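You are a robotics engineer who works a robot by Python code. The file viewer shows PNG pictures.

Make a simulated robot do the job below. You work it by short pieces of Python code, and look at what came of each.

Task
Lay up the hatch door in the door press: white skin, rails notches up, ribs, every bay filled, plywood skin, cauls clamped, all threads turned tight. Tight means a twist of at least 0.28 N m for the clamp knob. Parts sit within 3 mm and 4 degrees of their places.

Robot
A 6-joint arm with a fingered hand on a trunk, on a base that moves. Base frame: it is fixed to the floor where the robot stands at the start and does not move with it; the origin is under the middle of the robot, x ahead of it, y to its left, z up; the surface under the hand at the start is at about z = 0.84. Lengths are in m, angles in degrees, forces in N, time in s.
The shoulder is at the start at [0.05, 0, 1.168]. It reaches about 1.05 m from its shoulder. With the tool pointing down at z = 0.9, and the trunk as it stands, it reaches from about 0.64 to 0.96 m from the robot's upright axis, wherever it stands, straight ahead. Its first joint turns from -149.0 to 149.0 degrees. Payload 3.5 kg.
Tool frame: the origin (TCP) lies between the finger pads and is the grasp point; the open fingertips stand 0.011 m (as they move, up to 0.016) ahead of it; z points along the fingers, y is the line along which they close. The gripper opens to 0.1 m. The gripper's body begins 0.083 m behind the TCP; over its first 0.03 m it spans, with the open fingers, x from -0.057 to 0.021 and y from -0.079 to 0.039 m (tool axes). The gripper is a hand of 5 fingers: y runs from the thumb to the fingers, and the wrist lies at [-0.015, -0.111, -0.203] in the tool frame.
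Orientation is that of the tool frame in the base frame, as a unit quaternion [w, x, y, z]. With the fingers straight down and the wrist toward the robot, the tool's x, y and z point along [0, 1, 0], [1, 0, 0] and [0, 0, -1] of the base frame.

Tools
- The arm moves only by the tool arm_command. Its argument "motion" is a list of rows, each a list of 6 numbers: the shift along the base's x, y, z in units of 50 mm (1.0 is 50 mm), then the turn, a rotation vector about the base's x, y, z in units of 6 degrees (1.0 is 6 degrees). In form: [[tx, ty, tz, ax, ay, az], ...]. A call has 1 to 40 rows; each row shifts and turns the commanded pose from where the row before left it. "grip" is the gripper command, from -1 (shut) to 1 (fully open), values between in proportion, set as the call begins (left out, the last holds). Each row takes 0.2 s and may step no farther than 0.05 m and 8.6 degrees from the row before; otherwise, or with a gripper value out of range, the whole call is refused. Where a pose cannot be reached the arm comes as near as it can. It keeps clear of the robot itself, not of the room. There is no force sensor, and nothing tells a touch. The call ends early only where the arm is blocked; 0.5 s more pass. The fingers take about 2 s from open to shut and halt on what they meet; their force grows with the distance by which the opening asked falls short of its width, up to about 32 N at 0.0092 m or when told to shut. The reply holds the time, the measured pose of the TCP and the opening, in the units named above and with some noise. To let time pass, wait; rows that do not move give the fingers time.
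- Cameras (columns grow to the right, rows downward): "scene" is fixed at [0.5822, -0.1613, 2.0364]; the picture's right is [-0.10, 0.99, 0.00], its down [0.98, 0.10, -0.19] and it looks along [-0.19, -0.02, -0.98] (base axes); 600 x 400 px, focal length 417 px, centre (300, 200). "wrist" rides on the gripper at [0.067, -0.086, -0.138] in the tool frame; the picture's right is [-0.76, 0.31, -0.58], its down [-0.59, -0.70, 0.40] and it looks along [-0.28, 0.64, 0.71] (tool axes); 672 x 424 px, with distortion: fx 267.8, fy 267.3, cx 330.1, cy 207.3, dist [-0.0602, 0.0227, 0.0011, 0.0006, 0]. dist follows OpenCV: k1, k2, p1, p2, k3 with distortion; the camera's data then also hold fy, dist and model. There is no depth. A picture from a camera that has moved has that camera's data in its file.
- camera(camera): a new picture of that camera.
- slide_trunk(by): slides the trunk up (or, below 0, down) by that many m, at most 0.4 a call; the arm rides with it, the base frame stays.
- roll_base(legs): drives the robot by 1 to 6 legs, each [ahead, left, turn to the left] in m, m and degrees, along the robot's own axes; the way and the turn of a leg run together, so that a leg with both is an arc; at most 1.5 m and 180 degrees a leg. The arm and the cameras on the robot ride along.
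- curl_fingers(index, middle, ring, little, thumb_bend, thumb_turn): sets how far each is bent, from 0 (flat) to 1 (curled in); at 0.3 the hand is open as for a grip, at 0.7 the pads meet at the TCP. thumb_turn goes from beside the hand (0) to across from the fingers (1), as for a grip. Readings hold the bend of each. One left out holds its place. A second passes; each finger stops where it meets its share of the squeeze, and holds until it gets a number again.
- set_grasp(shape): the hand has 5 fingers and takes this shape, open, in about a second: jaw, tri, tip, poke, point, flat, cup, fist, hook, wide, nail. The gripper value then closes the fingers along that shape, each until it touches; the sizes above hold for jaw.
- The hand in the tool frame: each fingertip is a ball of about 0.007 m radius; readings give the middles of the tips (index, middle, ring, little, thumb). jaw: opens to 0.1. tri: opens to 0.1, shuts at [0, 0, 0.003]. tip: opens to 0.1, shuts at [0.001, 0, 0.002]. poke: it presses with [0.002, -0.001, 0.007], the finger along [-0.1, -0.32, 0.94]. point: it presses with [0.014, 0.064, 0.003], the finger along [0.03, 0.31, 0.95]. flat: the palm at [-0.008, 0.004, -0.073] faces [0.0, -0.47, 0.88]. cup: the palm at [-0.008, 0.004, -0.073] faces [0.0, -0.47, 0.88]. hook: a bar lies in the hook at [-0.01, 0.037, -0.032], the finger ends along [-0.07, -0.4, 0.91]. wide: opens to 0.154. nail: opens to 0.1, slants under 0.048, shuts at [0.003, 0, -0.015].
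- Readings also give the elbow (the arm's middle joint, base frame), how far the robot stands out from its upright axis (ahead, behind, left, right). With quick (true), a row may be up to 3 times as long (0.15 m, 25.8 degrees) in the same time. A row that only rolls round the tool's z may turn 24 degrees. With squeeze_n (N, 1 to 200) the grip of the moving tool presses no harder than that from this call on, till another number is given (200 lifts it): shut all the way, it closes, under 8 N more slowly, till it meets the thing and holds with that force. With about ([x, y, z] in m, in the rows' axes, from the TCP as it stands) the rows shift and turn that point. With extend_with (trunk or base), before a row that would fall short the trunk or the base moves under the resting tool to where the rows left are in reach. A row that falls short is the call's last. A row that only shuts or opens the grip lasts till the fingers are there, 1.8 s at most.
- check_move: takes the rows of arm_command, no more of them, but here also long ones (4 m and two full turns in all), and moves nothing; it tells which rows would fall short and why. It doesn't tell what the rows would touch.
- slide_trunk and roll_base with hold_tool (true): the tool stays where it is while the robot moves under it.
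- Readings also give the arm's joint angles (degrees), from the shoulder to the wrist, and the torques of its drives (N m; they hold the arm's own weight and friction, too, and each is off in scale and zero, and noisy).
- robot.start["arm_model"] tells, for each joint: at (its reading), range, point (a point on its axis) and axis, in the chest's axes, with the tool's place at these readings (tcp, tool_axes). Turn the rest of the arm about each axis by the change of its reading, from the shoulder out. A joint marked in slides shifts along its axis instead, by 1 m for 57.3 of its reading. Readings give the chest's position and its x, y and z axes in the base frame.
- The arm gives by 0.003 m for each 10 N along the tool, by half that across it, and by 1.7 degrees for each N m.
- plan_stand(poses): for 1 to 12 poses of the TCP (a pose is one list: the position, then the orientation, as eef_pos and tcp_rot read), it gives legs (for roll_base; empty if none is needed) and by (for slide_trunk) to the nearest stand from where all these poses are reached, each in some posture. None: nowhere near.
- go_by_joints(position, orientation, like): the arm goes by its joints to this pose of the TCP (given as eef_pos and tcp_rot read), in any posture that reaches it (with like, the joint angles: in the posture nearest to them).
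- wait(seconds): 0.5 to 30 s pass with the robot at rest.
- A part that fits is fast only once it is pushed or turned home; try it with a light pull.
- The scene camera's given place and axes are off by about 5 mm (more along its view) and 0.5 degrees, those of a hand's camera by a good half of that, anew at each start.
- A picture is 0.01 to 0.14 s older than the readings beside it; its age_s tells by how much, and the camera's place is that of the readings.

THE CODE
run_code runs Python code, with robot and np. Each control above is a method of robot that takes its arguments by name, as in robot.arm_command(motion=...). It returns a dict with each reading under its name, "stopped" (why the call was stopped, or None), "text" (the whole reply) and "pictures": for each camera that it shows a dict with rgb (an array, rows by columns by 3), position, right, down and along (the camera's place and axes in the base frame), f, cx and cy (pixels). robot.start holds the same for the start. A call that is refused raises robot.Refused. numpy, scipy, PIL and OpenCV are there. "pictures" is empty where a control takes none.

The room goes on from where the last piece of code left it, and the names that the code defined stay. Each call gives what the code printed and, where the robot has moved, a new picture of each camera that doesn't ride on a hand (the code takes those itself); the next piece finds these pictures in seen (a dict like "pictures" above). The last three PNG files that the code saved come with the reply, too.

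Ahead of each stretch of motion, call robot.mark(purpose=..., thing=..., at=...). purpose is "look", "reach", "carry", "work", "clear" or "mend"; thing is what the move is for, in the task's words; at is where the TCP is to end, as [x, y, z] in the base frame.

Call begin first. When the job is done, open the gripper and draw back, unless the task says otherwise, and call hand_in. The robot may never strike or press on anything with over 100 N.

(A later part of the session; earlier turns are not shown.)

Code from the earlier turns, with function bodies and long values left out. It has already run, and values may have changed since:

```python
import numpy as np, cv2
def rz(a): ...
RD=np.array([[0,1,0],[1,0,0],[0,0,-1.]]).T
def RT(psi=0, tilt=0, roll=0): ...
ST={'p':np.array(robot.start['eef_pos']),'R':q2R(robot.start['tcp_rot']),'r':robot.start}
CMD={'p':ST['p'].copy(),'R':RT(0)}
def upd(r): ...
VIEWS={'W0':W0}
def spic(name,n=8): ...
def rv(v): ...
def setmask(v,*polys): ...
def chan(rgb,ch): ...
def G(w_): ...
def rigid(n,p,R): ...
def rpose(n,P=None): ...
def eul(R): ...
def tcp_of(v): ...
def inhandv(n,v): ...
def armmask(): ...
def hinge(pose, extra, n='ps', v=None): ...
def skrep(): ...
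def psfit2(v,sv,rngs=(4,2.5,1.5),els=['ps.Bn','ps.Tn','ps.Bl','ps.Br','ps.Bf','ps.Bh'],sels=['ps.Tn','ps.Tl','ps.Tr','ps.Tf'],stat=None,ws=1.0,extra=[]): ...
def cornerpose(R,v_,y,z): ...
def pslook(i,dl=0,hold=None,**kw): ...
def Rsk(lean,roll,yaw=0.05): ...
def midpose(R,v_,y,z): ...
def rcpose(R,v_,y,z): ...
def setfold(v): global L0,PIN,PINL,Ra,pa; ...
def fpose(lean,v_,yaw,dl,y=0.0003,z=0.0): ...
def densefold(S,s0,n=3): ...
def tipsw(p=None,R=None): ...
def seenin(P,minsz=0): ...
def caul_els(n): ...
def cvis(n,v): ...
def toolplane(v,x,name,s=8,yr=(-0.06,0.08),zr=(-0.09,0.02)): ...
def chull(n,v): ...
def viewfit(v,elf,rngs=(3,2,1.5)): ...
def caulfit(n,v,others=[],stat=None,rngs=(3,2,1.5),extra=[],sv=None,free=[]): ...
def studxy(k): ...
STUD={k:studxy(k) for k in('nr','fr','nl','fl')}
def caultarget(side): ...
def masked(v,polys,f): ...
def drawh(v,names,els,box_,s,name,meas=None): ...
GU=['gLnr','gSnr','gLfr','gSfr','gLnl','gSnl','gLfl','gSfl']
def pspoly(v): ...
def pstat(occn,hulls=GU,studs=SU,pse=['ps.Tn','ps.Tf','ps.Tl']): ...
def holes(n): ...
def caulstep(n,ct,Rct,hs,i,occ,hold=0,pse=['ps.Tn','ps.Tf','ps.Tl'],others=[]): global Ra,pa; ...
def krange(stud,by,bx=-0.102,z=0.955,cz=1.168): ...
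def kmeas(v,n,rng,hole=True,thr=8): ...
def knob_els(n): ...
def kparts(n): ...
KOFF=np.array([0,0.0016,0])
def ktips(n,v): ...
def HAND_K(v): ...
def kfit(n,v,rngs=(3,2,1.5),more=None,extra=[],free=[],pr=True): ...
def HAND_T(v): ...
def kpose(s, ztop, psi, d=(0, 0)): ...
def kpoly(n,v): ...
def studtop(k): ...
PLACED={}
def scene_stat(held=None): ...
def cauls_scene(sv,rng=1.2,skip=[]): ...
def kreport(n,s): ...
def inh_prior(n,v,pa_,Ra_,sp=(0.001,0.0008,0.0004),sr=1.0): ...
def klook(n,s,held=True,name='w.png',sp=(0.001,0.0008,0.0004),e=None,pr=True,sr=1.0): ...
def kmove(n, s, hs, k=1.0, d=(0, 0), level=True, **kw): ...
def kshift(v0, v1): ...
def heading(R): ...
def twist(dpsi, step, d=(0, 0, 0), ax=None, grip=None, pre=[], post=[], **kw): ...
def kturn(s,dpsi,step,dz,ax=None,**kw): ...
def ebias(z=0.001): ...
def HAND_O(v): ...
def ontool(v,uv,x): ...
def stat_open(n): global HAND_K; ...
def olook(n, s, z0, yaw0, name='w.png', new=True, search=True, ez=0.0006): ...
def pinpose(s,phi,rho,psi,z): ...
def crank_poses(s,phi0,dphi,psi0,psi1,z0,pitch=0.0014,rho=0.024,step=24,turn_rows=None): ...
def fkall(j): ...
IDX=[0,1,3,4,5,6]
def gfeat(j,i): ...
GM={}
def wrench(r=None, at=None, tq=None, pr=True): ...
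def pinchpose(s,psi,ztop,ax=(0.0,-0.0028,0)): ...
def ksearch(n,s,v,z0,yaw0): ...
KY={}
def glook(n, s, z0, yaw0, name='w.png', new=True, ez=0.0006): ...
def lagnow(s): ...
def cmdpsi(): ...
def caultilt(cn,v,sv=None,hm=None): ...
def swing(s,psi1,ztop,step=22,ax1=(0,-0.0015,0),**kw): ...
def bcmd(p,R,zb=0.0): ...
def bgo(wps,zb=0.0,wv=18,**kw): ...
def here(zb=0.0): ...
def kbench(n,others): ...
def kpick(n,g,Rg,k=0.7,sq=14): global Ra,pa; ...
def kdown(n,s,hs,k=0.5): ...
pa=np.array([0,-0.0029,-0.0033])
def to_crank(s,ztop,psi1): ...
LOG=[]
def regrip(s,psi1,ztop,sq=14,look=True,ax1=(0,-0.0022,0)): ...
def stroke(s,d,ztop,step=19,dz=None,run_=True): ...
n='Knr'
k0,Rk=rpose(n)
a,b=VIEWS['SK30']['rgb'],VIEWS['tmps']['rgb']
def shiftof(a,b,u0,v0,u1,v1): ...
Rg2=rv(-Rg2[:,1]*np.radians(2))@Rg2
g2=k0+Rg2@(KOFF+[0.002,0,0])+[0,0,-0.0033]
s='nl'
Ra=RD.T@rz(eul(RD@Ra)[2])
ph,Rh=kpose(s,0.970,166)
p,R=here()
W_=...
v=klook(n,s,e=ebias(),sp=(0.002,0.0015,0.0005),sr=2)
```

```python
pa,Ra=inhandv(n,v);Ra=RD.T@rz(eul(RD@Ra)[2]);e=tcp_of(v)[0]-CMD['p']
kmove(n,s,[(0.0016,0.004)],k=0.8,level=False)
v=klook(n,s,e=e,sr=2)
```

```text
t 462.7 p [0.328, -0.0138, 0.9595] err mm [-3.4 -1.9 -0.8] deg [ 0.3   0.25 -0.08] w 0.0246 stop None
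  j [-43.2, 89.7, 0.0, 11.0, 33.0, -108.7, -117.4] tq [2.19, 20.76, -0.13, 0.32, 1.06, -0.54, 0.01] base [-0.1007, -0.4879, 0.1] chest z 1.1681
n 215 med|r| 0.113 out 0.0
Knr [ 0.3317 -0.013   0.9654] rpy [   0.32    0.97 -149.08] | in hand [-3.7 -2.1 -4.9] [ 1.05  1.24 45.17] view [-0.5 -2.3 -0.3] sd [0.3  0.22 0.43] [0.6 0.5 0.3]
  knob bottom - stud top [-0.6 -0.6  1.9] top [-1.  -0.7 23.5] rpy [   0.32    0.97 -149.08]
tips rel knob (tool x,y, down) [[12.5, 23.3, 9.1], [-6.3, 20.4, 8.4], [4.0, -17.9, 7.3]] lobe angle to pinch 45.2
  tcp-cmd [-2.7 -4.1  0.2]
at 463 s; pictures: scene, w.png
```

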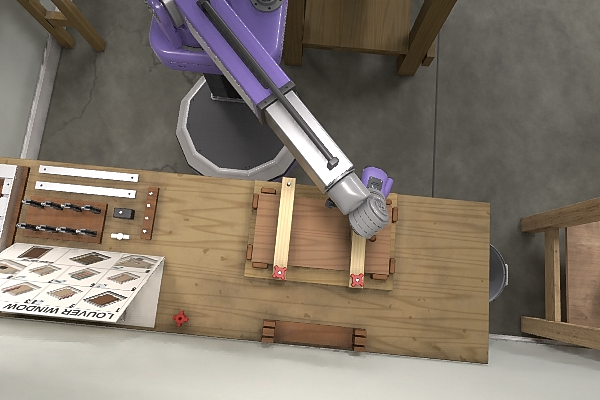

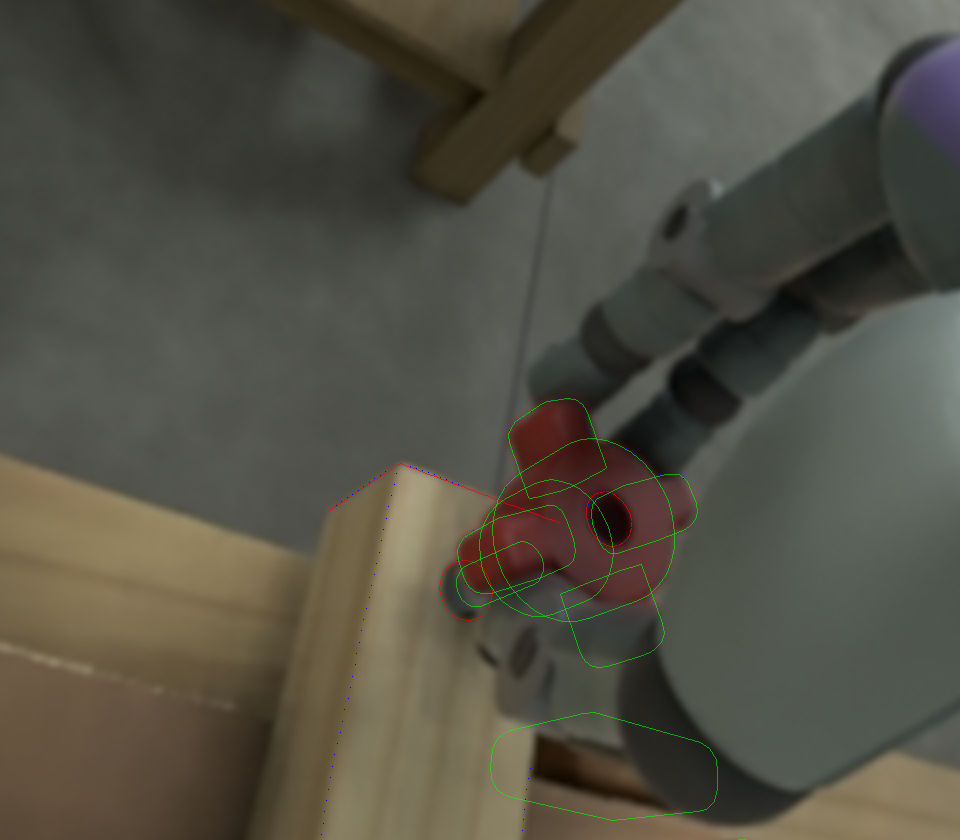

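```python
pa=np.array([-0.0040,-0.0017,-0.0042])
kdown(n,s,[(0.0006,0.002),(-0.003,0.0025),(-0.0105,0.004),(-0.0135,0.002)],k=0.6);wrench()
v=klook(n,s,e=e,sp=(0.001,0.0008,0.0006),sr=2)
```

```text
underside - tip [-1.6 -0.1  1.2]
t 464.0 p [0.3285, -0.0129, 0.9453] err mm [-3.8 -1.1 -0.4] deg [ 0.3   0.25 -0.08] w 0.0246 stop None
  j [-43.1, 88.5, 0.0, 11.1, 32.7, -107.7, -118.1] tq [2.01, 19.76, -0.15, 0.01, 1.08, -0.36, 0.03] base [-0.1007, -0.4879, 0.1] chest z 1.168
  F [-0.2  0.8 -1.2] M [-0.05 -0.   -0.1 ] twist cw 0.10 +- 0.09 res [-0.35 -0.66  0.46 -0.01  0.19  0.08]
n 206 med|r| 0.138 out 0.024
Knr [ 0.3328 -0.0131  0.9511] rpy [  -0.73    0.99 -151.18] | in hand [-3.1 -2.5 -4.8] [-0.12  1.19 43.12] view [-0.9 -1.3 -0.5] sd [0.3  0.25 0.47] [0.6 0.5 0.3]
  knob bottom - stud top [  0.3  -0.3 -12.4] top [ 0.1 -0.7  9.2] rpy [  -0.73    0.99 -151.18]
tips rel knob (tool x,y, down) [[12.0, 23.6, 9.0], [-5.9, 19.6, 7.1], [4.3, -17.6, 7.7]] lobe angle to pinch 43.1
  tcp-cmd [-2.8 -3.6  0.7]
at 464 s; pictures: scene, w.png
```

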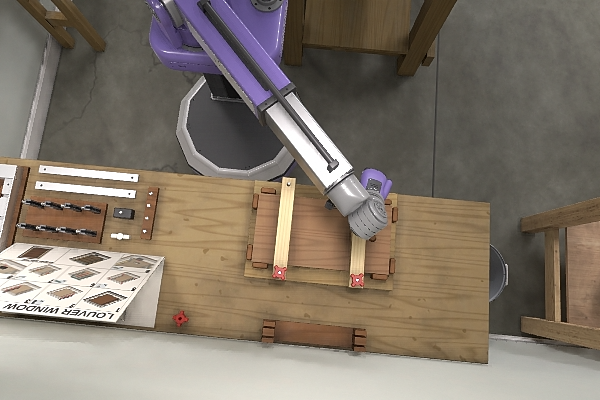

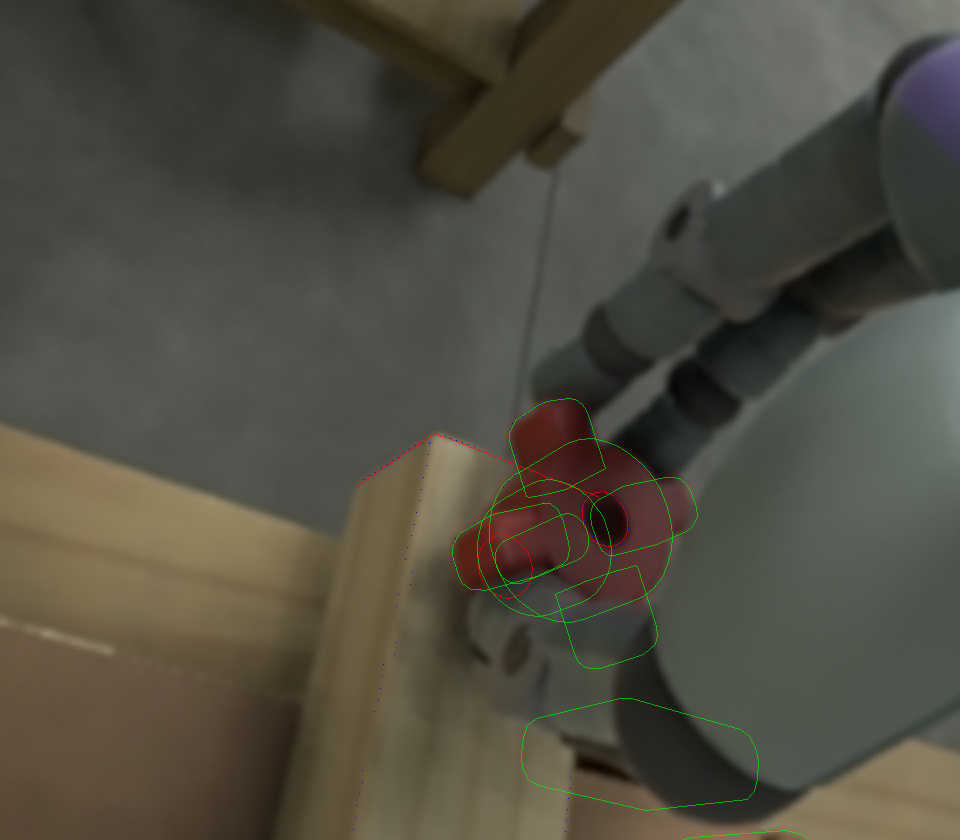

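```python
B0=np.array([-0.0025,-0.0022,0]);pa=np.array([-0.0033,-0.0023,-0.0042]);PLACED[s]=n;KY[s]=eul(rpose(n)[1])[2]
robot.mark(purpose='work',thing='clamp knob',at=[float(STUD[s][0]),float(STUD[s][1]),0.946])
d=-66-cmdpsi();kturn(s,d,19.5,-0.0008,pre=[(CMD['p']+[0,0,-0.0006],CMD['R'])]);LOG.append(('run',ST['r']));wrench()
glook(n,s,0.9498,KY[s]+d+2)
def nexth(s,hmax,lo=22,hi=66):
    for h in np.arange(hmax,hmax-91,-1.0):
        if lo<=(KY[s]-h)%90<=hi: return float(h)
pa=np.array([0,-0.0028,-0.0035])
h=nexth(s,168);print('next heading',h,(KY[s]-h)%90)
regrip(s,h,0.9498)
stroke(s,-66-h,0.9490,step=20)
```

```text
axis trim [-0.4  0.7 -0.8]
t 467.2 p [0.336, -0.0121, 0.9449] err mm [-1.9 -0.1  0.6] deg [-0.12 -0.35  0.31] w 0.024 stop None
  j [-60.4, 88.3, 0.0, 10.1, -31.5, -109.3, 121.3] tq [2.3, 15.66, -0.06, 0.02, 0.26, -0.12, -0.07] base [-0.1007, -0.488, 0.1] chest z 1.1681
  F [-0.3  0.5 -7.8] M [ 0.07  0.08 -0.12] twist cw 0.12 +- 0.09 res [-0.06 -4.19  0.54  1.04  0.4  -0.02]
WK49 knob top 0.9498 (sd 0.27) yaw -379.8 hand -66.1 | tcp-cmd [-0.7 -0.3  1.6] model [-1.3 -1.1  0.6] w 0.024
tips rel knob (tool x,y, down) [[12.9, 22.8, 7.5], [-4.1, 20.3, 7.6], [4.4, -18.1, 6.7]] lobe angle to pinch 46.3
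next heading 138.0 22.209999999999923
WK50 knob top 0.9490 (sd 0.33) yaw -379.5 hand 137.8 | tcp-cmd [-2.5 -3.9 -1.7] model [-3.2 -3.7  0.6] w 0.0502
tips rel knob (tool x,y, down) [[8.2, 34.4, 8.4], [-8.9, 33.6, 8.0], [-0.2, -30.6, 8.9]] lobe angle to pinch 22.7
  pinch t 474.5 w 0.0286 [[0.0092, 0.0238, 0.004], [-0.0081, 0.0127, 0.0049], [0.0002, -0.0292, 0.0036]]
  F [ 1.5  0.5 -1.1] M [ 0.09 -0.14 -0.07] twist cw 0.07 +- 0.09 res [ 0.54  0.04  1.31 -0.27  0.62 -0.13]
  axis trim [-0.4  0.4 -0.8]
  t 477.2 j [-60.5, 88.1, 0.0, 10.0, -31.5, -109.7, 121.9] [[0.0102, 0.0185, 0.0026], [-0.0084, 0.0114, 0.0035], [0.0011, -0.0217, 0.002]]
  F [-5.9 -1.6 -0.4] M [-0.13  0.3  -0.22] twist cw 0.22 +- 0.09 res [-1.7  -1.19 -4.03  1.24 -1.55 -0.31]
WK51 knob top 0.9490 (sd 0.27) yaw -574.4 hand -66.7 | tcp-cmd [ 0.8 -1.3 -1. ] model [-1.3 -1.1  0.6] w 0.0263
tips rel knob (tool x,y, down) [[12.2, 22.6, 7.5], [-6.4, 15.5, 8.6], [3.1, -17.6, 7.5]] lobe angle to pinch 32.3
at 477 s; pictures: scene, a.png, w.png
```

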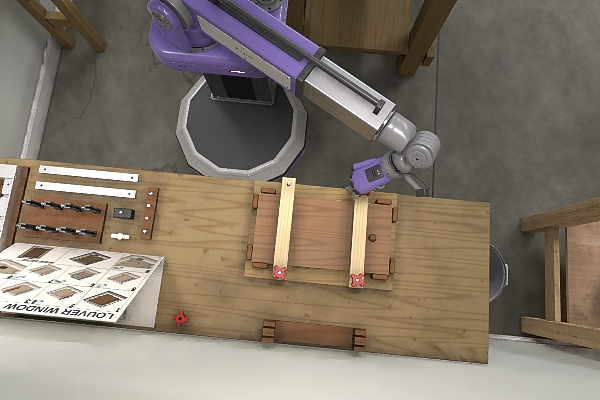

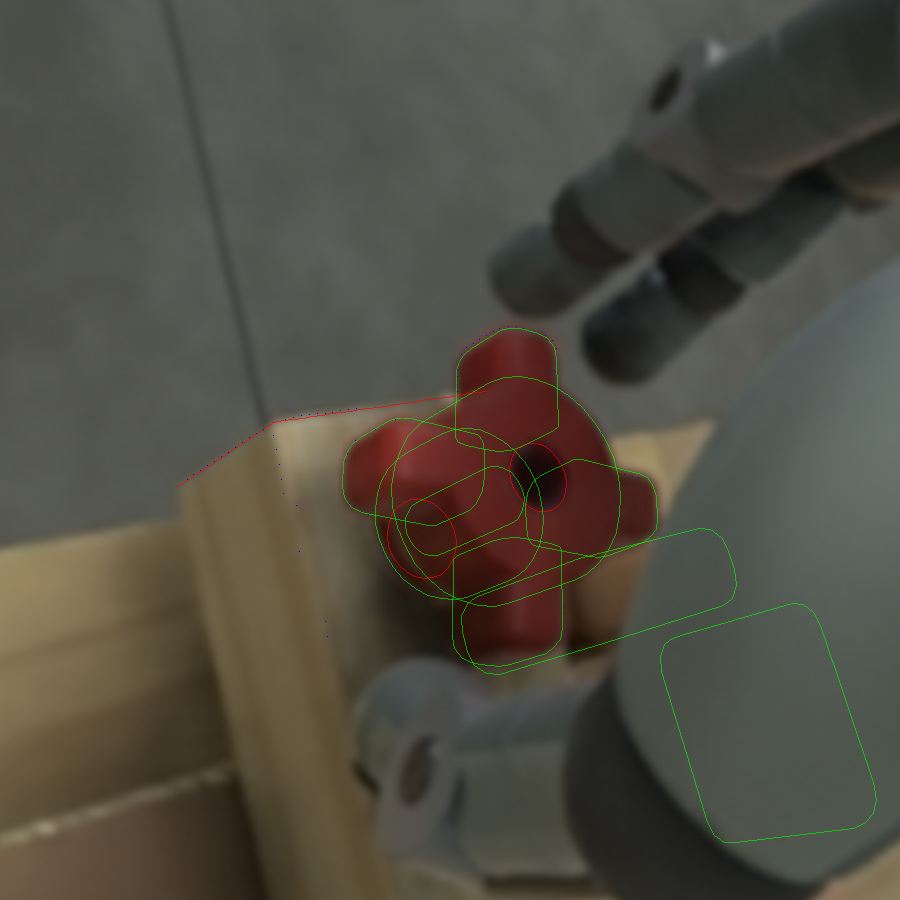

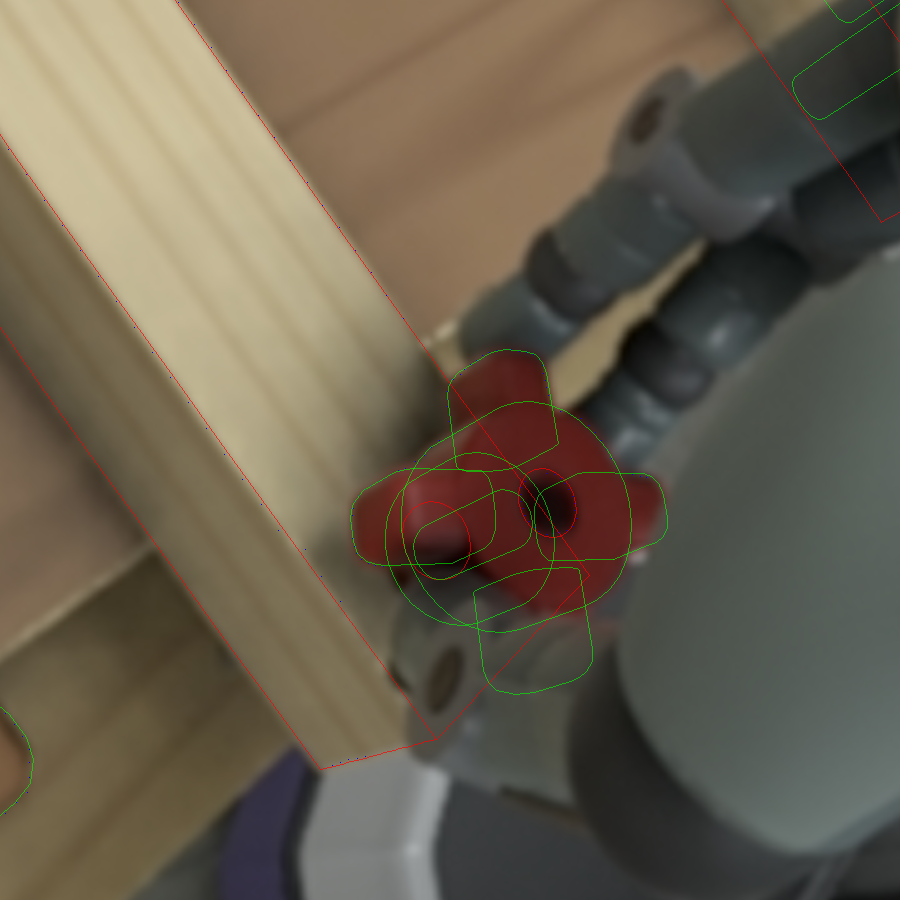

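```python
z=0.9490;tot=0
for i in range(3):
    h=nexth(s,168,hi=68.5);print('next heading',h,round((KY[s]-h)%90,1));y0=KY[s]
    regrip(s,h,z,look=False)
    d=-66-h;stroke(s,d,z+0.0015*d/360,step=21);tot+=KY[s]-y0;z=0.9490+0.0015*tot/360;print('turned',round(tot),'expected top',round(z,4))
    if abs(KY[s]-y0-d)>25: break
```

```text
next heading 168.0 67.6
  pinch t 483.4 w 0.0324 [[0.0094, 0.0148, 0.0036], [-0.0086, 0.0238, 0.0034], [-0.0013, -0.0295, 0.0029]]
  F [ 0.4 -0.3 -1.1] M [-0.    0.   -0.04] twist cw 0.04 +- 0.09 res [ 0.34 -0.65  0.15 -0.19  0.09  0.02]
  axis trim [-0.6  0.1 -1. ]
  t 486.3 j [-60.5, 88.1, 0.0, 9.9, -31.2, -109.5, 121.5] [[0.009, 0.0121, 0.0029], [-0.0093, 0.0184, 0.0038], [-0.0031, -0.0207, 0.0017]]
  F [ 1.3  2.  -0.7] M [ 0.19 -0.04  0.06] twist cw -0.06 +- 0.09 res [-0.09  0.87  2.18  0.13  0.88  0.09]
WK52 knob top 0.9482 (sd 0.24) yaw -806.7 hand -66.0 | tcp-cmd [-1.5 -2.1 -1. ] model [-1.3 -1.1  0.6] w 0.0214
tips rel knob (tool x,y, down) [[8.6, 16.0, 8.1], [-9.7, 22.4, 8.9], [-3.5, -16.8, 7.2]] lobe angle to pinch 69.3
turned -232 expected top 0.948
next heading 161.0 22.3
  pinch t 492.2 w 0.0393 [[0.0091, 0.0264, 0.0039], [-0.0092, 0.0163, 0.0047], [-0.0001, -0.0338, 0.0032]]
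  F [ 0.2 -0.1 -0. ] M [-0.03  0.04  0.01] twist cw -0.01 +- 0.09 res [ 0.12 -0.18  0.13 -0.02 -0.06  0.02]
  axis trim [-0.6  0.2 -0.9]
  t 495.0 j [-60.4, 88.1, 0.0, 9.9, -31.2, -109.1, 121.7] [[0.0081, 0.0192, 0.0028], [-0.0098, 0.0116, 0.0037], [0.0005, -0.0226, 0.0014]]
  F [-6.3  2.4 -4.9] M [-0.05  0.37 -0.2 ] twist cw 0.20 +- 0.09 res [-3.3  -2.71 -0.61  2.32 -0.57 -0.38]
WK53 knob top 0.9475 (sd 0.27) yaw -1022.6 hand -66.3 | tcp-cmd [ 1.1 -1.8 -0.8] model [-1.3 -1.1  0.6] w 0.0259
tips rel knob (tool x,y, down) [[10.1, 23.9, 8.0], [-7.8, 16.3, 9.0], [2.5, -17.9, 6.8]] lobe angle to pinch 33.7
turned -448 expected top 0.9471
next heading 125.0 22.4
  pinch t 501.6 w 0.0289 [[0.0093, 0.0229, 0.004], [-0.008, 0.0131, 0.0027], [0.001, -0.0298, 0.0034]]
  F [ 0.2  0.7 -0.3] M [ 0.04 -0.06 -0.05] twist cw 0.05 +- 0.09 res [-0.16  0.07  0.51  0.05  0.27 -0.03]
  axis trim [-0.3  0.5 -0.8]
  t 504.0 j [-60.4, 88.0, 0.0, 10.0, -31.1, -109.4, 121.8] [[0.0088, 0.0201, 0.0036], [-0.0073, 0.0113, 0.0042], [0.0019, -0.0207, 0.0021]]
  F [-4.5 -1.3 -3.4] M [-0.18  0.3  -0.28] twist cw 0.28 +- 0.09 res [-1.1  -2.99 -2.87  1.26 -1.24 -0.24]
WK54 knob top 0.9468 (sd 0.26) yaw -1206.9 hand -66.4 | tcp-cmd [ 0.2 -1.4 -0.8] model [-1.3 -1.1  0.6] w 0.0241
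tips rel knob (tool x,y, down) [[10.2, 24.0, 8.8], [-5.9, 15.2, 9.5], [3.3, -16.8, 7.6]] lobe angle to pinch 29.5
turned -633 expected top 0.9464
at 504 s; pictures: scene, w.png
```

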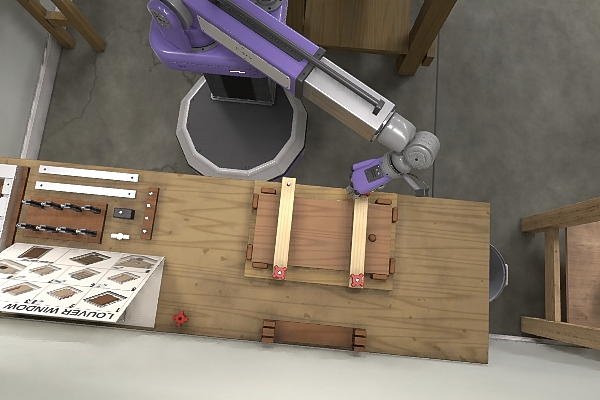

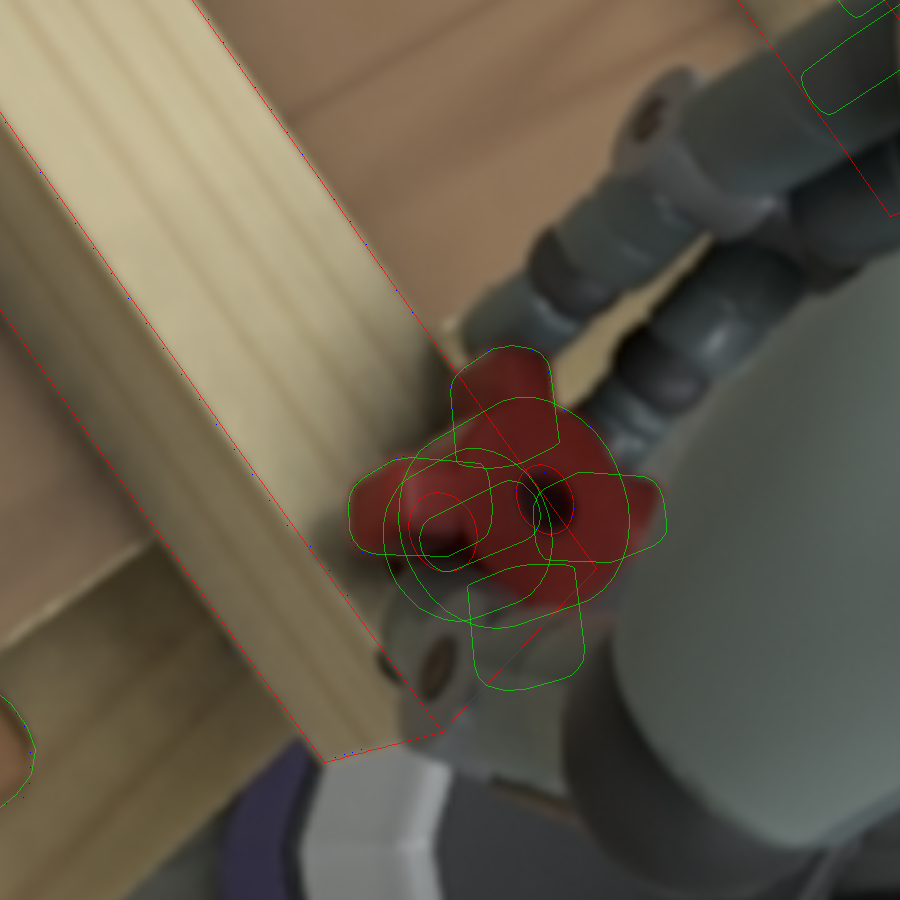

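```python
def jres(r,at):
    j=np.array(r['joint angles']);o,tp,Rt=fkall(j);c=tp+Rt@at;tq=np.array(r['joint torques'])
    return np.array([tq[i]-gfeat(j,i)@GM[i][0] for i in IDX]),np.array([np.r_[o[i][0],0,0,0] if i==3 else np.r_[np.cross(o[i][0],c-o[i][1]),o[i][0]] for i in IDX])
AK=np.array([0.0016,-0.0038,0.0035]);SG=np.array([GM[i][1] for i in IDX])
RUN=[VIEWS[x]['rd'] for x in('WK10','WK11','WK12','WK24','WK25','WK26','WK27','WK28','WK29','WK37','WK41')]+[r for k,r in LOG if k=='run']
PIN_=[VIEWS[x]['rd'] for x in('WK21','WK22','WK23','WK38','WK39')]
DS=[jres(r,AK)+(np.array([0.13,0.13,0.04]),-0.05) for r in RUN]+[jres(r,np.array(r['fingertips'][4])+[0.0016,0,0])+(np.array([0.04,0.04,0.04]),0.) for r in PIN_]
def nll(x,det=False):
    sc=np.exp(x);tot=0;out=[]
    for res,J,sm,mz in DS:
        A=J*sc[:,None];C=A@np.diag(np.r_[5,5,5,sm]**2)@A.T+np.diag(SG**2);e=res-A[:,5]*mz;q=e@np.linalg.solve(C,e);tot+=0.5*q+0.5*np.linalg.slogdet(C)[1];out.append(q)
    tot+=0.5*((x/np.array([.1,.1,.4,.1,.1,.1]))**2).sum()
    return (tot,np.round(out,1)) if det else tot
from scipy.optimize import minimize
o=minimize(nll,np.zeros(6));SCL=np.exp(o.x);print(np.round(SCL,3),np.round(np.sqrt(np.diag(o.hess_inv)),3),nll(np.zeros(6)),nll(o.x,True))
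def wrench(r=None,at=None,pr=True):
    res,J=jres(r or ST['r'],AK if at is None else at);A=J*SCL[:,None]/SG[:,None]/1.15
    C=np.linalg.inv(A.T@A+np.diag([1/20**2]*3+[1/0.15**2]*2+[1/3**2]));w=C@A.T@(res/SG/1.15)
    if pr: print('  F',np.round(w[:3],1),'M',np.round(w[3:5],2),'twist cw %.2f +- %.2f'%(-w[5],np.sqrt(C[5,5])))
    return w
for r in RUN: wrench(r)
```

```text
[0.742 0.855 0.552 1.122 1.038 1.008] [0.06  0.079 0.084 0.055 0.07  0.06 ] 147.0684781361697 (np.float64(-7.798654106030496), array([3.4, 4.4, 0.9, 2.5, 1.6, 3.8, 4.6, 4. , 7.5, 1.3, 5.4, 7.3, 3.6,
       5.8, 1.5, 5.2, 2.3, 1.4, 4. , 7.4, 1.8, 5. ]))
  F [-3.9  0.2 -2.3] M [0.07 0.11] twist cw 0.01 +- 0.10
  F [0.2 0.8 2.5] M [-0.15 -0.03] twist cw 0.12 +- 0.10
  F [-1.7 -0.2  3.2] M [-0.02  0.04] twist cw 0.02 +- 0.09
  F [-1.4  1.  -3.8] M [-0.02 -0.04] twist cw 0.18 +- 0.10
  F [-1.9 -0.7 -2.1] M [-0.06  0.02] twist cw 0.12 +- 0.11
  F [-5.4 -2.3 -0.5] M [-0.03  0.01] twist cw 0.19 +- 0.10
  F [-8.1 -1.5 -2.5] M [0.05 0.04] twist cw 0.13 +- 0.09
  F [-8.2  0.6 -0.4] M [-0.01 -0.06] twist cw 0.12 +- 0.09
  F [-7.6  3.8 -0.1] M [0.09 0.04] twist cw 0.20 +- 0.09
  F [-2.6  1.9 -1.6] M [-0.02  0.07] twist cw 0.04 +- 0.09
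  F [-5.9 -8.2 -2.3] M [ 0.06 -0.01] twist cw -0.02 +- 0.09
  F [-7.2  7.9 -1.7] M [-0.02 -0.11] twist cw -0.03 +- 0.09
  F [ 0.   0.7 -8.3] M [-0.02  0.04] twist cw 0.12 +- 0.09
  F [-7.7 -3.6 -0.4] M [ 0.11 -0.04] twist cw -0.05 +- 0.09
  F [ 1.9  3.4 -0.3] M [0.02 0.07] twist cw 0.06 +- 0.09
  F [-7.6  2.4 -4.2] M [-0.09  0.08] twist cw 0.06 +- 0.09
  F [-5.7 -3.  -3.7] M [-0.01  0.02] twist cw 0.07 +- 0.09
at 504 s; pictures: none, as the robot has not moved
```

```python
def regrip(s,psi1,ztop,sq=14,look=True,ax1=(0,-0.0022,0),extra=1):
    n=PLACED[s];robot.mark(purpose='reach',thing='clamp knob',at=[float(STUD[s][0]),float(STUD[s][1]),float(ztop-0.0035)])
    r=robot.arm_command(motion=[[0.]*6],grip=G(0.049));upd(r);swing(s,psi1,ztop,ax1=ax1);LOG.append(('free',ST['r']))
    if look: glook(n,s,ztop,KY[s],name='a.png')
    r=robot.arm_command(motion=[[0.]*6]*(1+extra),grip=-1,squeeze_n=sq);upd(r);print('  pinch t',r['time_s'],'w',r['gripper_width'],[r['fingertips'][i] for i in(0,1,4)]);wrench()
ZB=-0.0002
h=nexth(s,168,hi=68.5);print(h,(KY[s]-h)%90)
regrip(s,h,0.9468,look=False)
w=stroke(s,-171,0.9462,step=21.5,dz=-0.0005)
if -w[5]<0.2: w=stroke(s,-66-cmdpsi(),0.9460,step=15,dz=-0.0002)
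```

```text
168.0 65.05999999999995
  pinch t 510.4 w 0.0226 [[0.0083, 0.0167, 0.0033], [-0.0089, 0.0239, 0.0035], [-0.0023, -0.0213, 0.0034]]
  F [-2.3 -1.  -1.4] M [-0.05  0.07] twist cw 0.01 +- 0.09
  axis trim [-0.6  0.1 -0.5]
  t 512.4 j [-59.7, 87.5, 0.0, 3.3, -34.6, -71.6, 69.2] [[0.0099, 0.0129, 0.0029], [-0.0096, 0.021, 0.0031], [-0.0031, -0.0187, 0.0027]]
  F [ 1.7  3.2 -1.5] M [-0.06 -0.09] twist cw 0.14 +- 0.09
WK55 knob top 0.9464 (sd 0.24) yaw -1370.0 hand -3.0 | tcp-cmd [-3.7 -1.9 -1.9] model [-2.9 -0.6  0.6] w 0.0202
tips rel knob (tool x,y, down) [[8.8, 15.5, 8.0], [-10.7, 23.6, 8.2], [-4.2, -16.1, 8.0]] lobe angle to pinch 73.1
  axis trim [ 0.   0.  -0.2]
  t 513.8 j [-60.6, 87.9, 0.0, 9.9, -31.3, -109.4, 121.5] [[0.0094, 0.0132, 0.0037], [-0.0096, 0.021, 0.0031], [-0.0031, -0.0187, 0.0027]]
  F [ 4.9 -0.8 -0.5] M [0.05 0.09] twist cw 0.16 +- 0.09
WK56 knob top 0.9462 (sd 0.24) yaw -1433.8 hand -66.0 | tcp-cmd [-2.8 -1.3 -1.7] model [-1.3 -1.1  0.6] w 0.0201
tips rel knob (tool x,y, down) [[8.0, 15.9, 8.6], [-11.0, 23.7, 8.0], [-4.5, -16.0, 7.9]] lobe angle to pinch 72.1
at 514 s; pictures: scene, w.png
```

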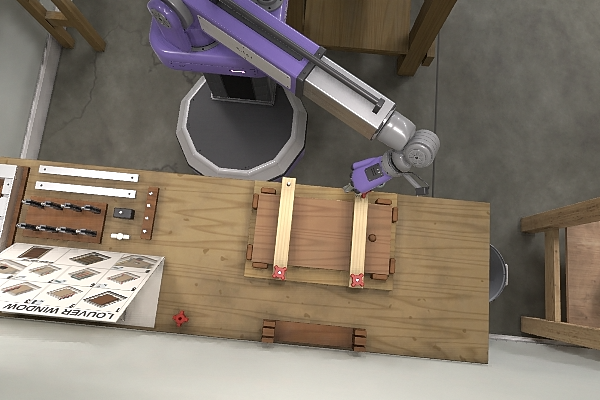

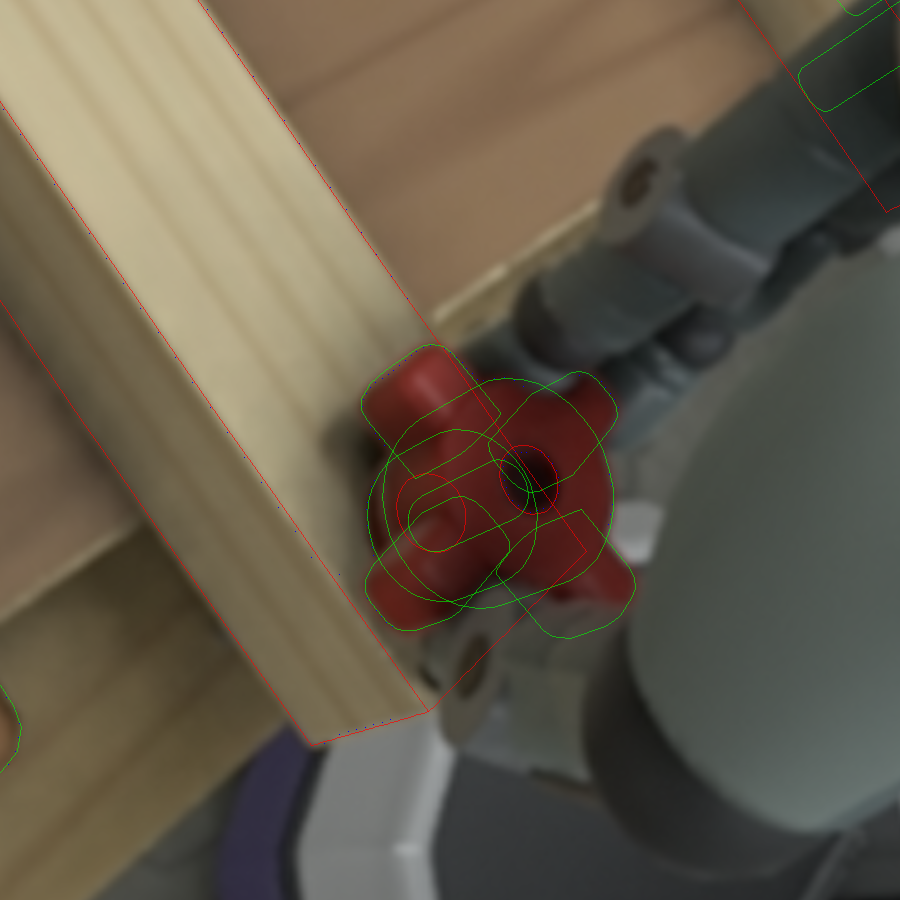

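```python
h=nexth(s,168,lo=26,hi=40);print(h,(KY[s]-h)%90)
regrip(s,h,0.9460,sq=28,look=False,extra=2);glook(n,s,0.9460,KY[s],name='a.png')
def tighten(s,d,ztop=0.9458,step=8):
    y0=KY[s];n=PLACED[s];robot.mark(purpose='work',thing='clamp knob',at=[float(STUD[s][0]),float(STUD[s][1]),float(ztop-0.0035)])
    kturn(s,d,step,0.0,quiet=True);LOG.append(('tight',ST['r']));print('  t',ST['r']['time_s'],'tq',ST['r']['joint torques'],[ST['r']['fingertips'][i] for i in(0,1,4)]);w=wrench()
    glook(n,s,ztop,y0+d*0.55);print('  => hand %.0f, knob %.1f, twist %.2f'%(d,KY[s]-y0,-w[5]));return KY[s]-y0,-w[5]
for i in range(4):
    dk,tw=tighten(s,-32,step=11)
    if tw>0.3 or dk>-22: break
```

```text
160.0 26.15000000000009
  pinch t 520.0 w 0.0338 [[0.0089, 0.0253, 0.0045], [-0.0091, 0.016, 0.0043], [-0.0003, -0.0293, 0.0022]]
  F [ 0.6  0.1 -0.6] M [-0.07 -0.01] twist cw -0.03 +- 0.09
WK57 knob top 0.9458 (sd 0.25) yaw -1433.8 hand 159.9 | tcp-cmd [-1.9 -3.7 -2.3] model [-2.5 -3.9  0.6] w 0.0338
tips rel knob (tool x,y, down) [[8.4, 26.9, 9.7], [-9.6, 17.6, 9.6], [-0.8, -27.7, 7.8]] lobe angle to pinch 26.3
  axis trim [-0.6  0.2  0. ]
  t 521.1 tq [3.84, 21.91, 0.13, 2.94, 1.01, 1.58, -0.38] [[0.0089, 0.0198, 0.0042], [-0.01, 0.0108, 0.0022], [0.0041, -0.0193, 0.0014]]
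  F [6.7 2.8 2.5] M [-0.01 -0.07] twist cw -0.03 +- 0.09
WK58 knob top 0.9455 (sd 0.31) yaw -1467.1 hand 127.6 | tcp-cmd [-4.4 -3.9 -2.7] model [-3.4 -3.6  0.6] w 0.0212
tips rel knob (tool x,y, down) [[9.9, 23.0, 9.5], [-9.0, 13.9, 7.6], [5.1, -16.2, 7.0]] lobe angle to pinch 25.3
  => hand -32, knob -33.3, twist -0.03
  axis trim [0. 0. 0.]
  t 522.2 tq [5.82, 18.73, -0.01, 1.45, -0.43, 1.83, -0.41] [[0.0089, 0.0198, 0.0042], [-0.0103, 0.011, 0.0041], [0.0029, -0.0194, 0.0019]]
  F [ 8.  -2.3  0.5] M [ 0.05 -0.08] twist cw 0.04 +- 0.09
WK59 knob top 0.9447 (sd 0.35) yaw -1497.5 hand 96.0 | tcp-cmd [-5.5 -2.7 -3.1] model [-4.  -2.9  0.6] w 0.0194
tips rel knob (tool x,y, down) [[10.1, 22.9, 9.0], [-9.1, 14.1, 9.1], [4.1, -16.3, 7.0]] lobe angle to pinch 26.5
  => hand -32, knob -30.5, twist 0.04
  axis trim [0. 0. 0.]
  t 523.1 tq [6.07, 16.55, -0.06, -1.12, -1.39, 1.28, -0.35] [[0.0089, 0.0198, 0.0042], [-0.0103, 0.011, 0.0041], [0.0029, -0.0194, 0.0019]]
  F [ 6.  -5.8  0.2] M [ 0.02 -0.1 ] twist cw 0.11 +- 0.11
WK60 knob top 0.9450 (sd 0.28) yaw -1529.8 hand 63.8 | tcp-cmd [-6.1 -1.4 -1.7] model [-4.1 -2.   0.6] w 0.0194
tips rel knob (tool x,y, down) [[10.7, 22.5, 7.9], [-8.5, 13.7, 8.0], [4.7, -16.8, 6.1]] lobe angle to pinch 26.5
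  => hand -32, knob -32.2, twist 0.11
  axis trim [0. 0. 0.]
  t 524.1 tq [5.83, 16.02, 0.01, -2.43, -1.98, 0.07, -0.29] [[0.0091, 0.0193, 0.0038], [-0.0103, 0.011, 0.0041], [0.0025, -0.0199, 0.0025]]
  F [ 4.5 -6.7  0.3] M [-0.01 -0.04] twist cw 0.10 +- 0.11
WK61 knob top 0.9453 (sd 0.25) yaw -1560.5 hand 31.5 | tcp-cmd [-4.7  0.7 -1.8] model [-3.8 -1.2  0.6] w 0.0191
tips rel knob (tool x,y, down) [[11.2, 22.5, 8.0], [-8.2, 14.2, 8.5], [4.6, -16.7, 7.0]] lobe angle to pinch 27.9
  => hand -32, knob -30.8, twist 0.10
at 524 s; pictures: scene, a.png, w.png
```

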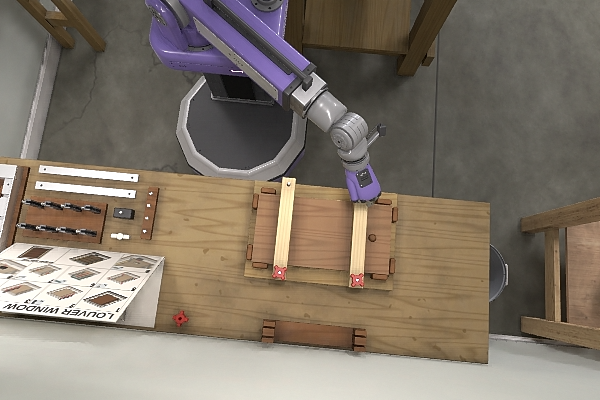

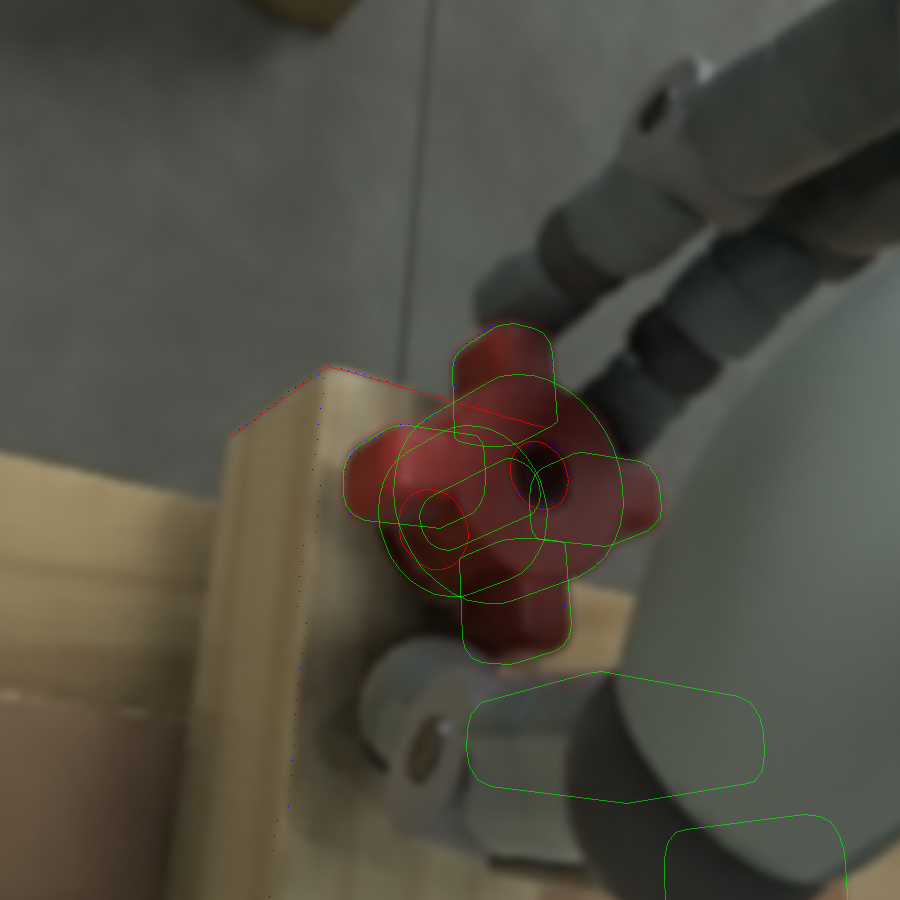

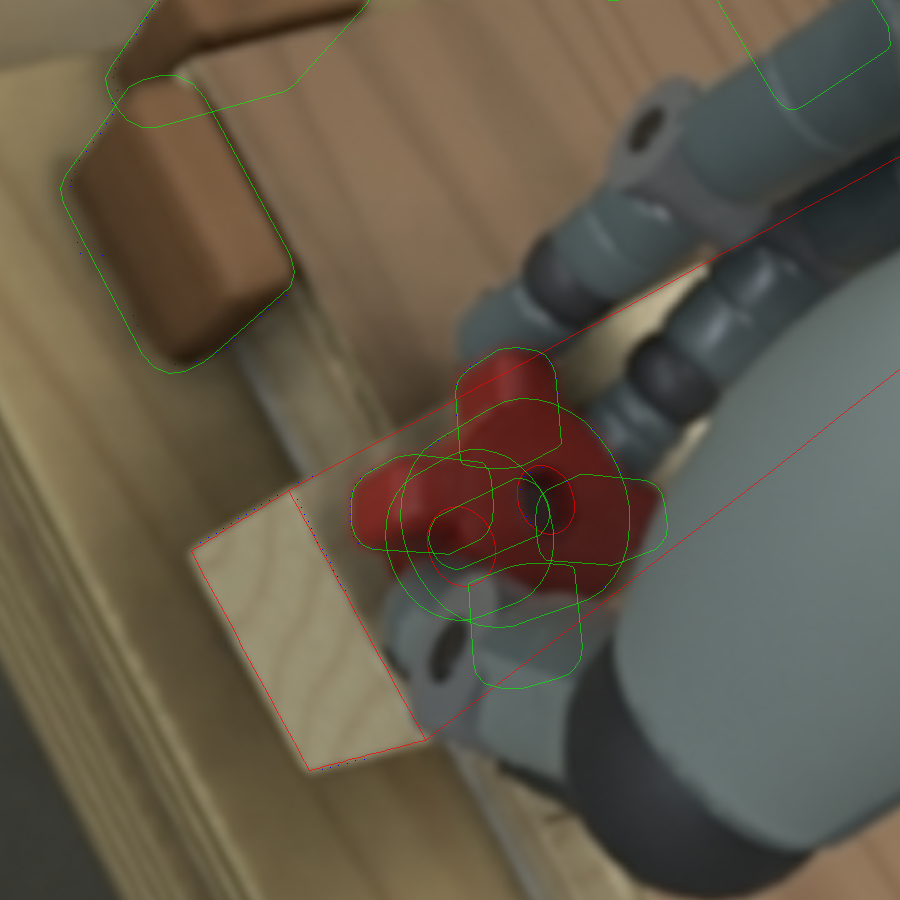

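```python
for i in range(3):
    dk,tw=tighten(s,-32.4,step=11)
    if tw>0.3 or dk>-22: break
```

```text
axis trim [0. 0. 0.]
  t 525.1 tq [4.32, 15.11, 0.07, -6.04, -1.78, -1.89, -0.36] [[0.0091, 0.0193, 0.0038], [-0.0103, 0.011, 0.0041], [0.0025, -0.0199, 0.0025]]
  F [-1.8 -9.8  0.7] M [-0.05 -0.11] twist cw 0.13 +- 0.10
WK62 knob top 0.9457 (sd 0.26) yaw -1591.9 hand -0.4 | tcp-cmd [-2.8  1.4 -1.7] model [-3.  -0.6  0.6] w 0.0191
tips rel knob (tool x,y, down) [[11.4, 22.5, 8.2], [-8.0, 14.2, 8.8], [4.8, -16.7, 7.2]] lobe angle to pinch 28.5
  => hand -32, knob -31.4, twist 0.13
  axis trim [0. 0. 0.]
  t 526.1 tq [2.53, 16.45, -0.01, -6.9, -0.73, -2.28, -0.4] [[0.0091, 0.0193, 0.0038], [-0.0103, 0.011, 0.0041], [0.0007, -0.0196, 0.0026]]
  F [-6.1 -8.7  0.6] M [ 0.15 -0.11] twist cw -0.09 +- 0.09
WK63 knob top 0.9449 (sd 0.30) yaw -1623.2 hand -32.5 | tcp-cmd [-0.4  1.4 -2.2] model [-2.1 -0.6  0.6] w 0.0191
tips rel knob (tool x,y, down) [[11.8, 22.5, 8.1], [-7.6, 14.2, 8.5], [3.4, -16.4, 7.2]] lobe angle to pinch 29.3
  => hand -32, knob -31.3, twist -0.09
  axis trim [0. 0. 0.]
  t 527.1 tq [0.71, 17.56, -0.02, -4.83, 0.61, -2.56, -0.36] [[0.0087, 0.018, 0.004], [-0.0095, 0.0117, 0.0034], [-0.001, -0.0204, 0.0017]]
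  F [-8.4 -4.2 -1.1] M [-0.04  0.04] twist cw 0.12 +- 0.09
WK64 knob top 0.9451 (sd 0.27) yaw -1652.7 hand -65.6 | tcp-cmd [ 2.1  0.  -2.4] model [-1.3 -1.1  0.6] w 0.0186
tips rel knob (tool x,y, down) [[12.4, 21.5, 8.6], [-5.8, 15.2, 8.1], [2.7, -16.9, 6.7]] lobe angle to pinch 32.9
  => hand -32, knob -29.4, twist 0.12
at 527 s; pictures: scene, w.png
```

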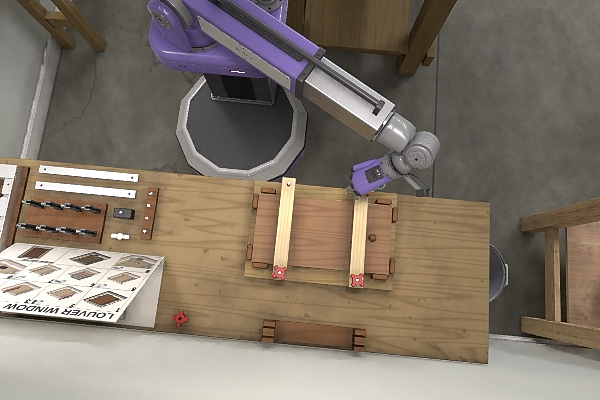

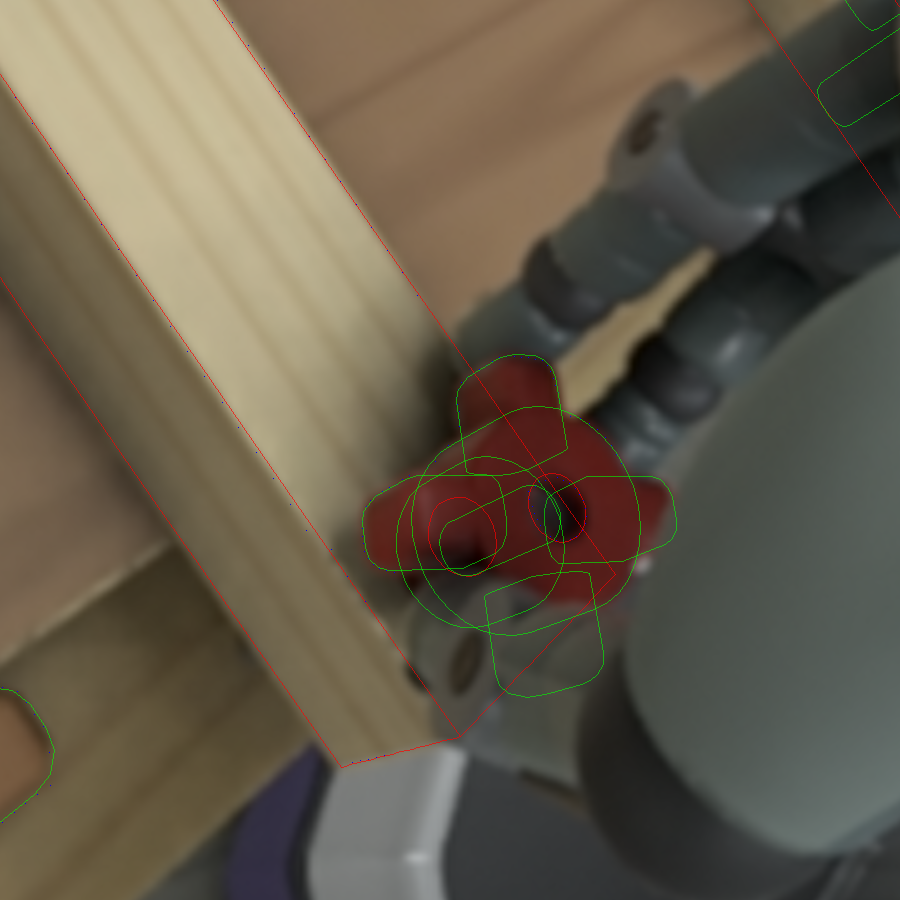

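```python
C2keep=rpose('C2');spic('SK64');setmask('SK64',*armmask())
for vv in('WK54','WK56','WK64'):
    rigid('C2',*C2keep);m=caultilt('C2',vv)
drawh('WK64',GU+kparts('Kfl'),cvis('C2','WK64'),(60,0,420,424),3,'a.png',meas=m)
```

```text
n 451 med|r| 0.130 out 0.089
C2 [ 0.4517 -0.0129  0.9229] [-0.24 -0.12  0.36] top at near/far hole [0.9227 0.9232] tcp-cmd [ 0.2 -1.4 -1.3]
W C1.tr 37 0.12 | W C1.tl 41 0.08 | W C1.ul 38 -0.87 | W C1.vfl 5 0.04 | W C2.tr 49 0.02 | W C2.tl 55 -0.03 | W C2.ul 46 -0.01 | W C2.vnl 5 0.02 | W gLnl 43 0.04 | W gSnl 35 -0.03 | W gLfl 10 -0.19 | W ps.Tn 17 -0.01 | W ps.Tf 19 -0.08 | W ps.Tl 51 -0.44
n 453 med|r| 0.134 out 0.088
C2 [ 0.4519 -0.0129  0.9229] [-0.31  0.11  0.24] top at near/far hole [0.9231 0.9227] tcp-cmd [-2.8 -1.4 -1.6]
W C1.tr 38 0.13 | W C1.tl 42 0.08 | W C1.ul 39 -0.96 | W C1.vfl 4 0.01 | W C2.tr 49 0.02 | W C2.tl 58 -0.01 | W C2.ul 49 0.06 | W C2.vnl 10 0.04 | W gLnl 43 0.00 | W gSnl 33 0.04 | W gLfl 9 -0.18 | W ps.Tn 13 -0.08 | W ps.Tf 19 -0.08 | W ps.Tl 47 -0.42
n 461 med|r| 0.147 out 0.108
C2 [ 0.4513 -0.0133  0.9234] [-0.26 -0.34  0.11] top at near/far hole [0.9227 0.9241] tcp-cmd [ 2.1 -0.1 -2.1]
W C1.tf 2 0.16 | W C1.tr 37 0.02 | W C1.tl 39 0.07 | W C1.ul 37 -0.87 | W C1.vfl 4 0.03 | W C2.tr 48 0.01 | W C2.tl 55 -0.01 | W C2.ul 52 0.03 | W C2.vnl 5 -0.00 | W gLnl 41 0.08 | W gSnl 32 -0.18 | W gLfl 12 -0.13 | W ps.Tn 17 -0.17 | W ps.Tf 22 -0.18 | W ps.Tl 58 -0.32
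at 527 s; pictures: a.png
```

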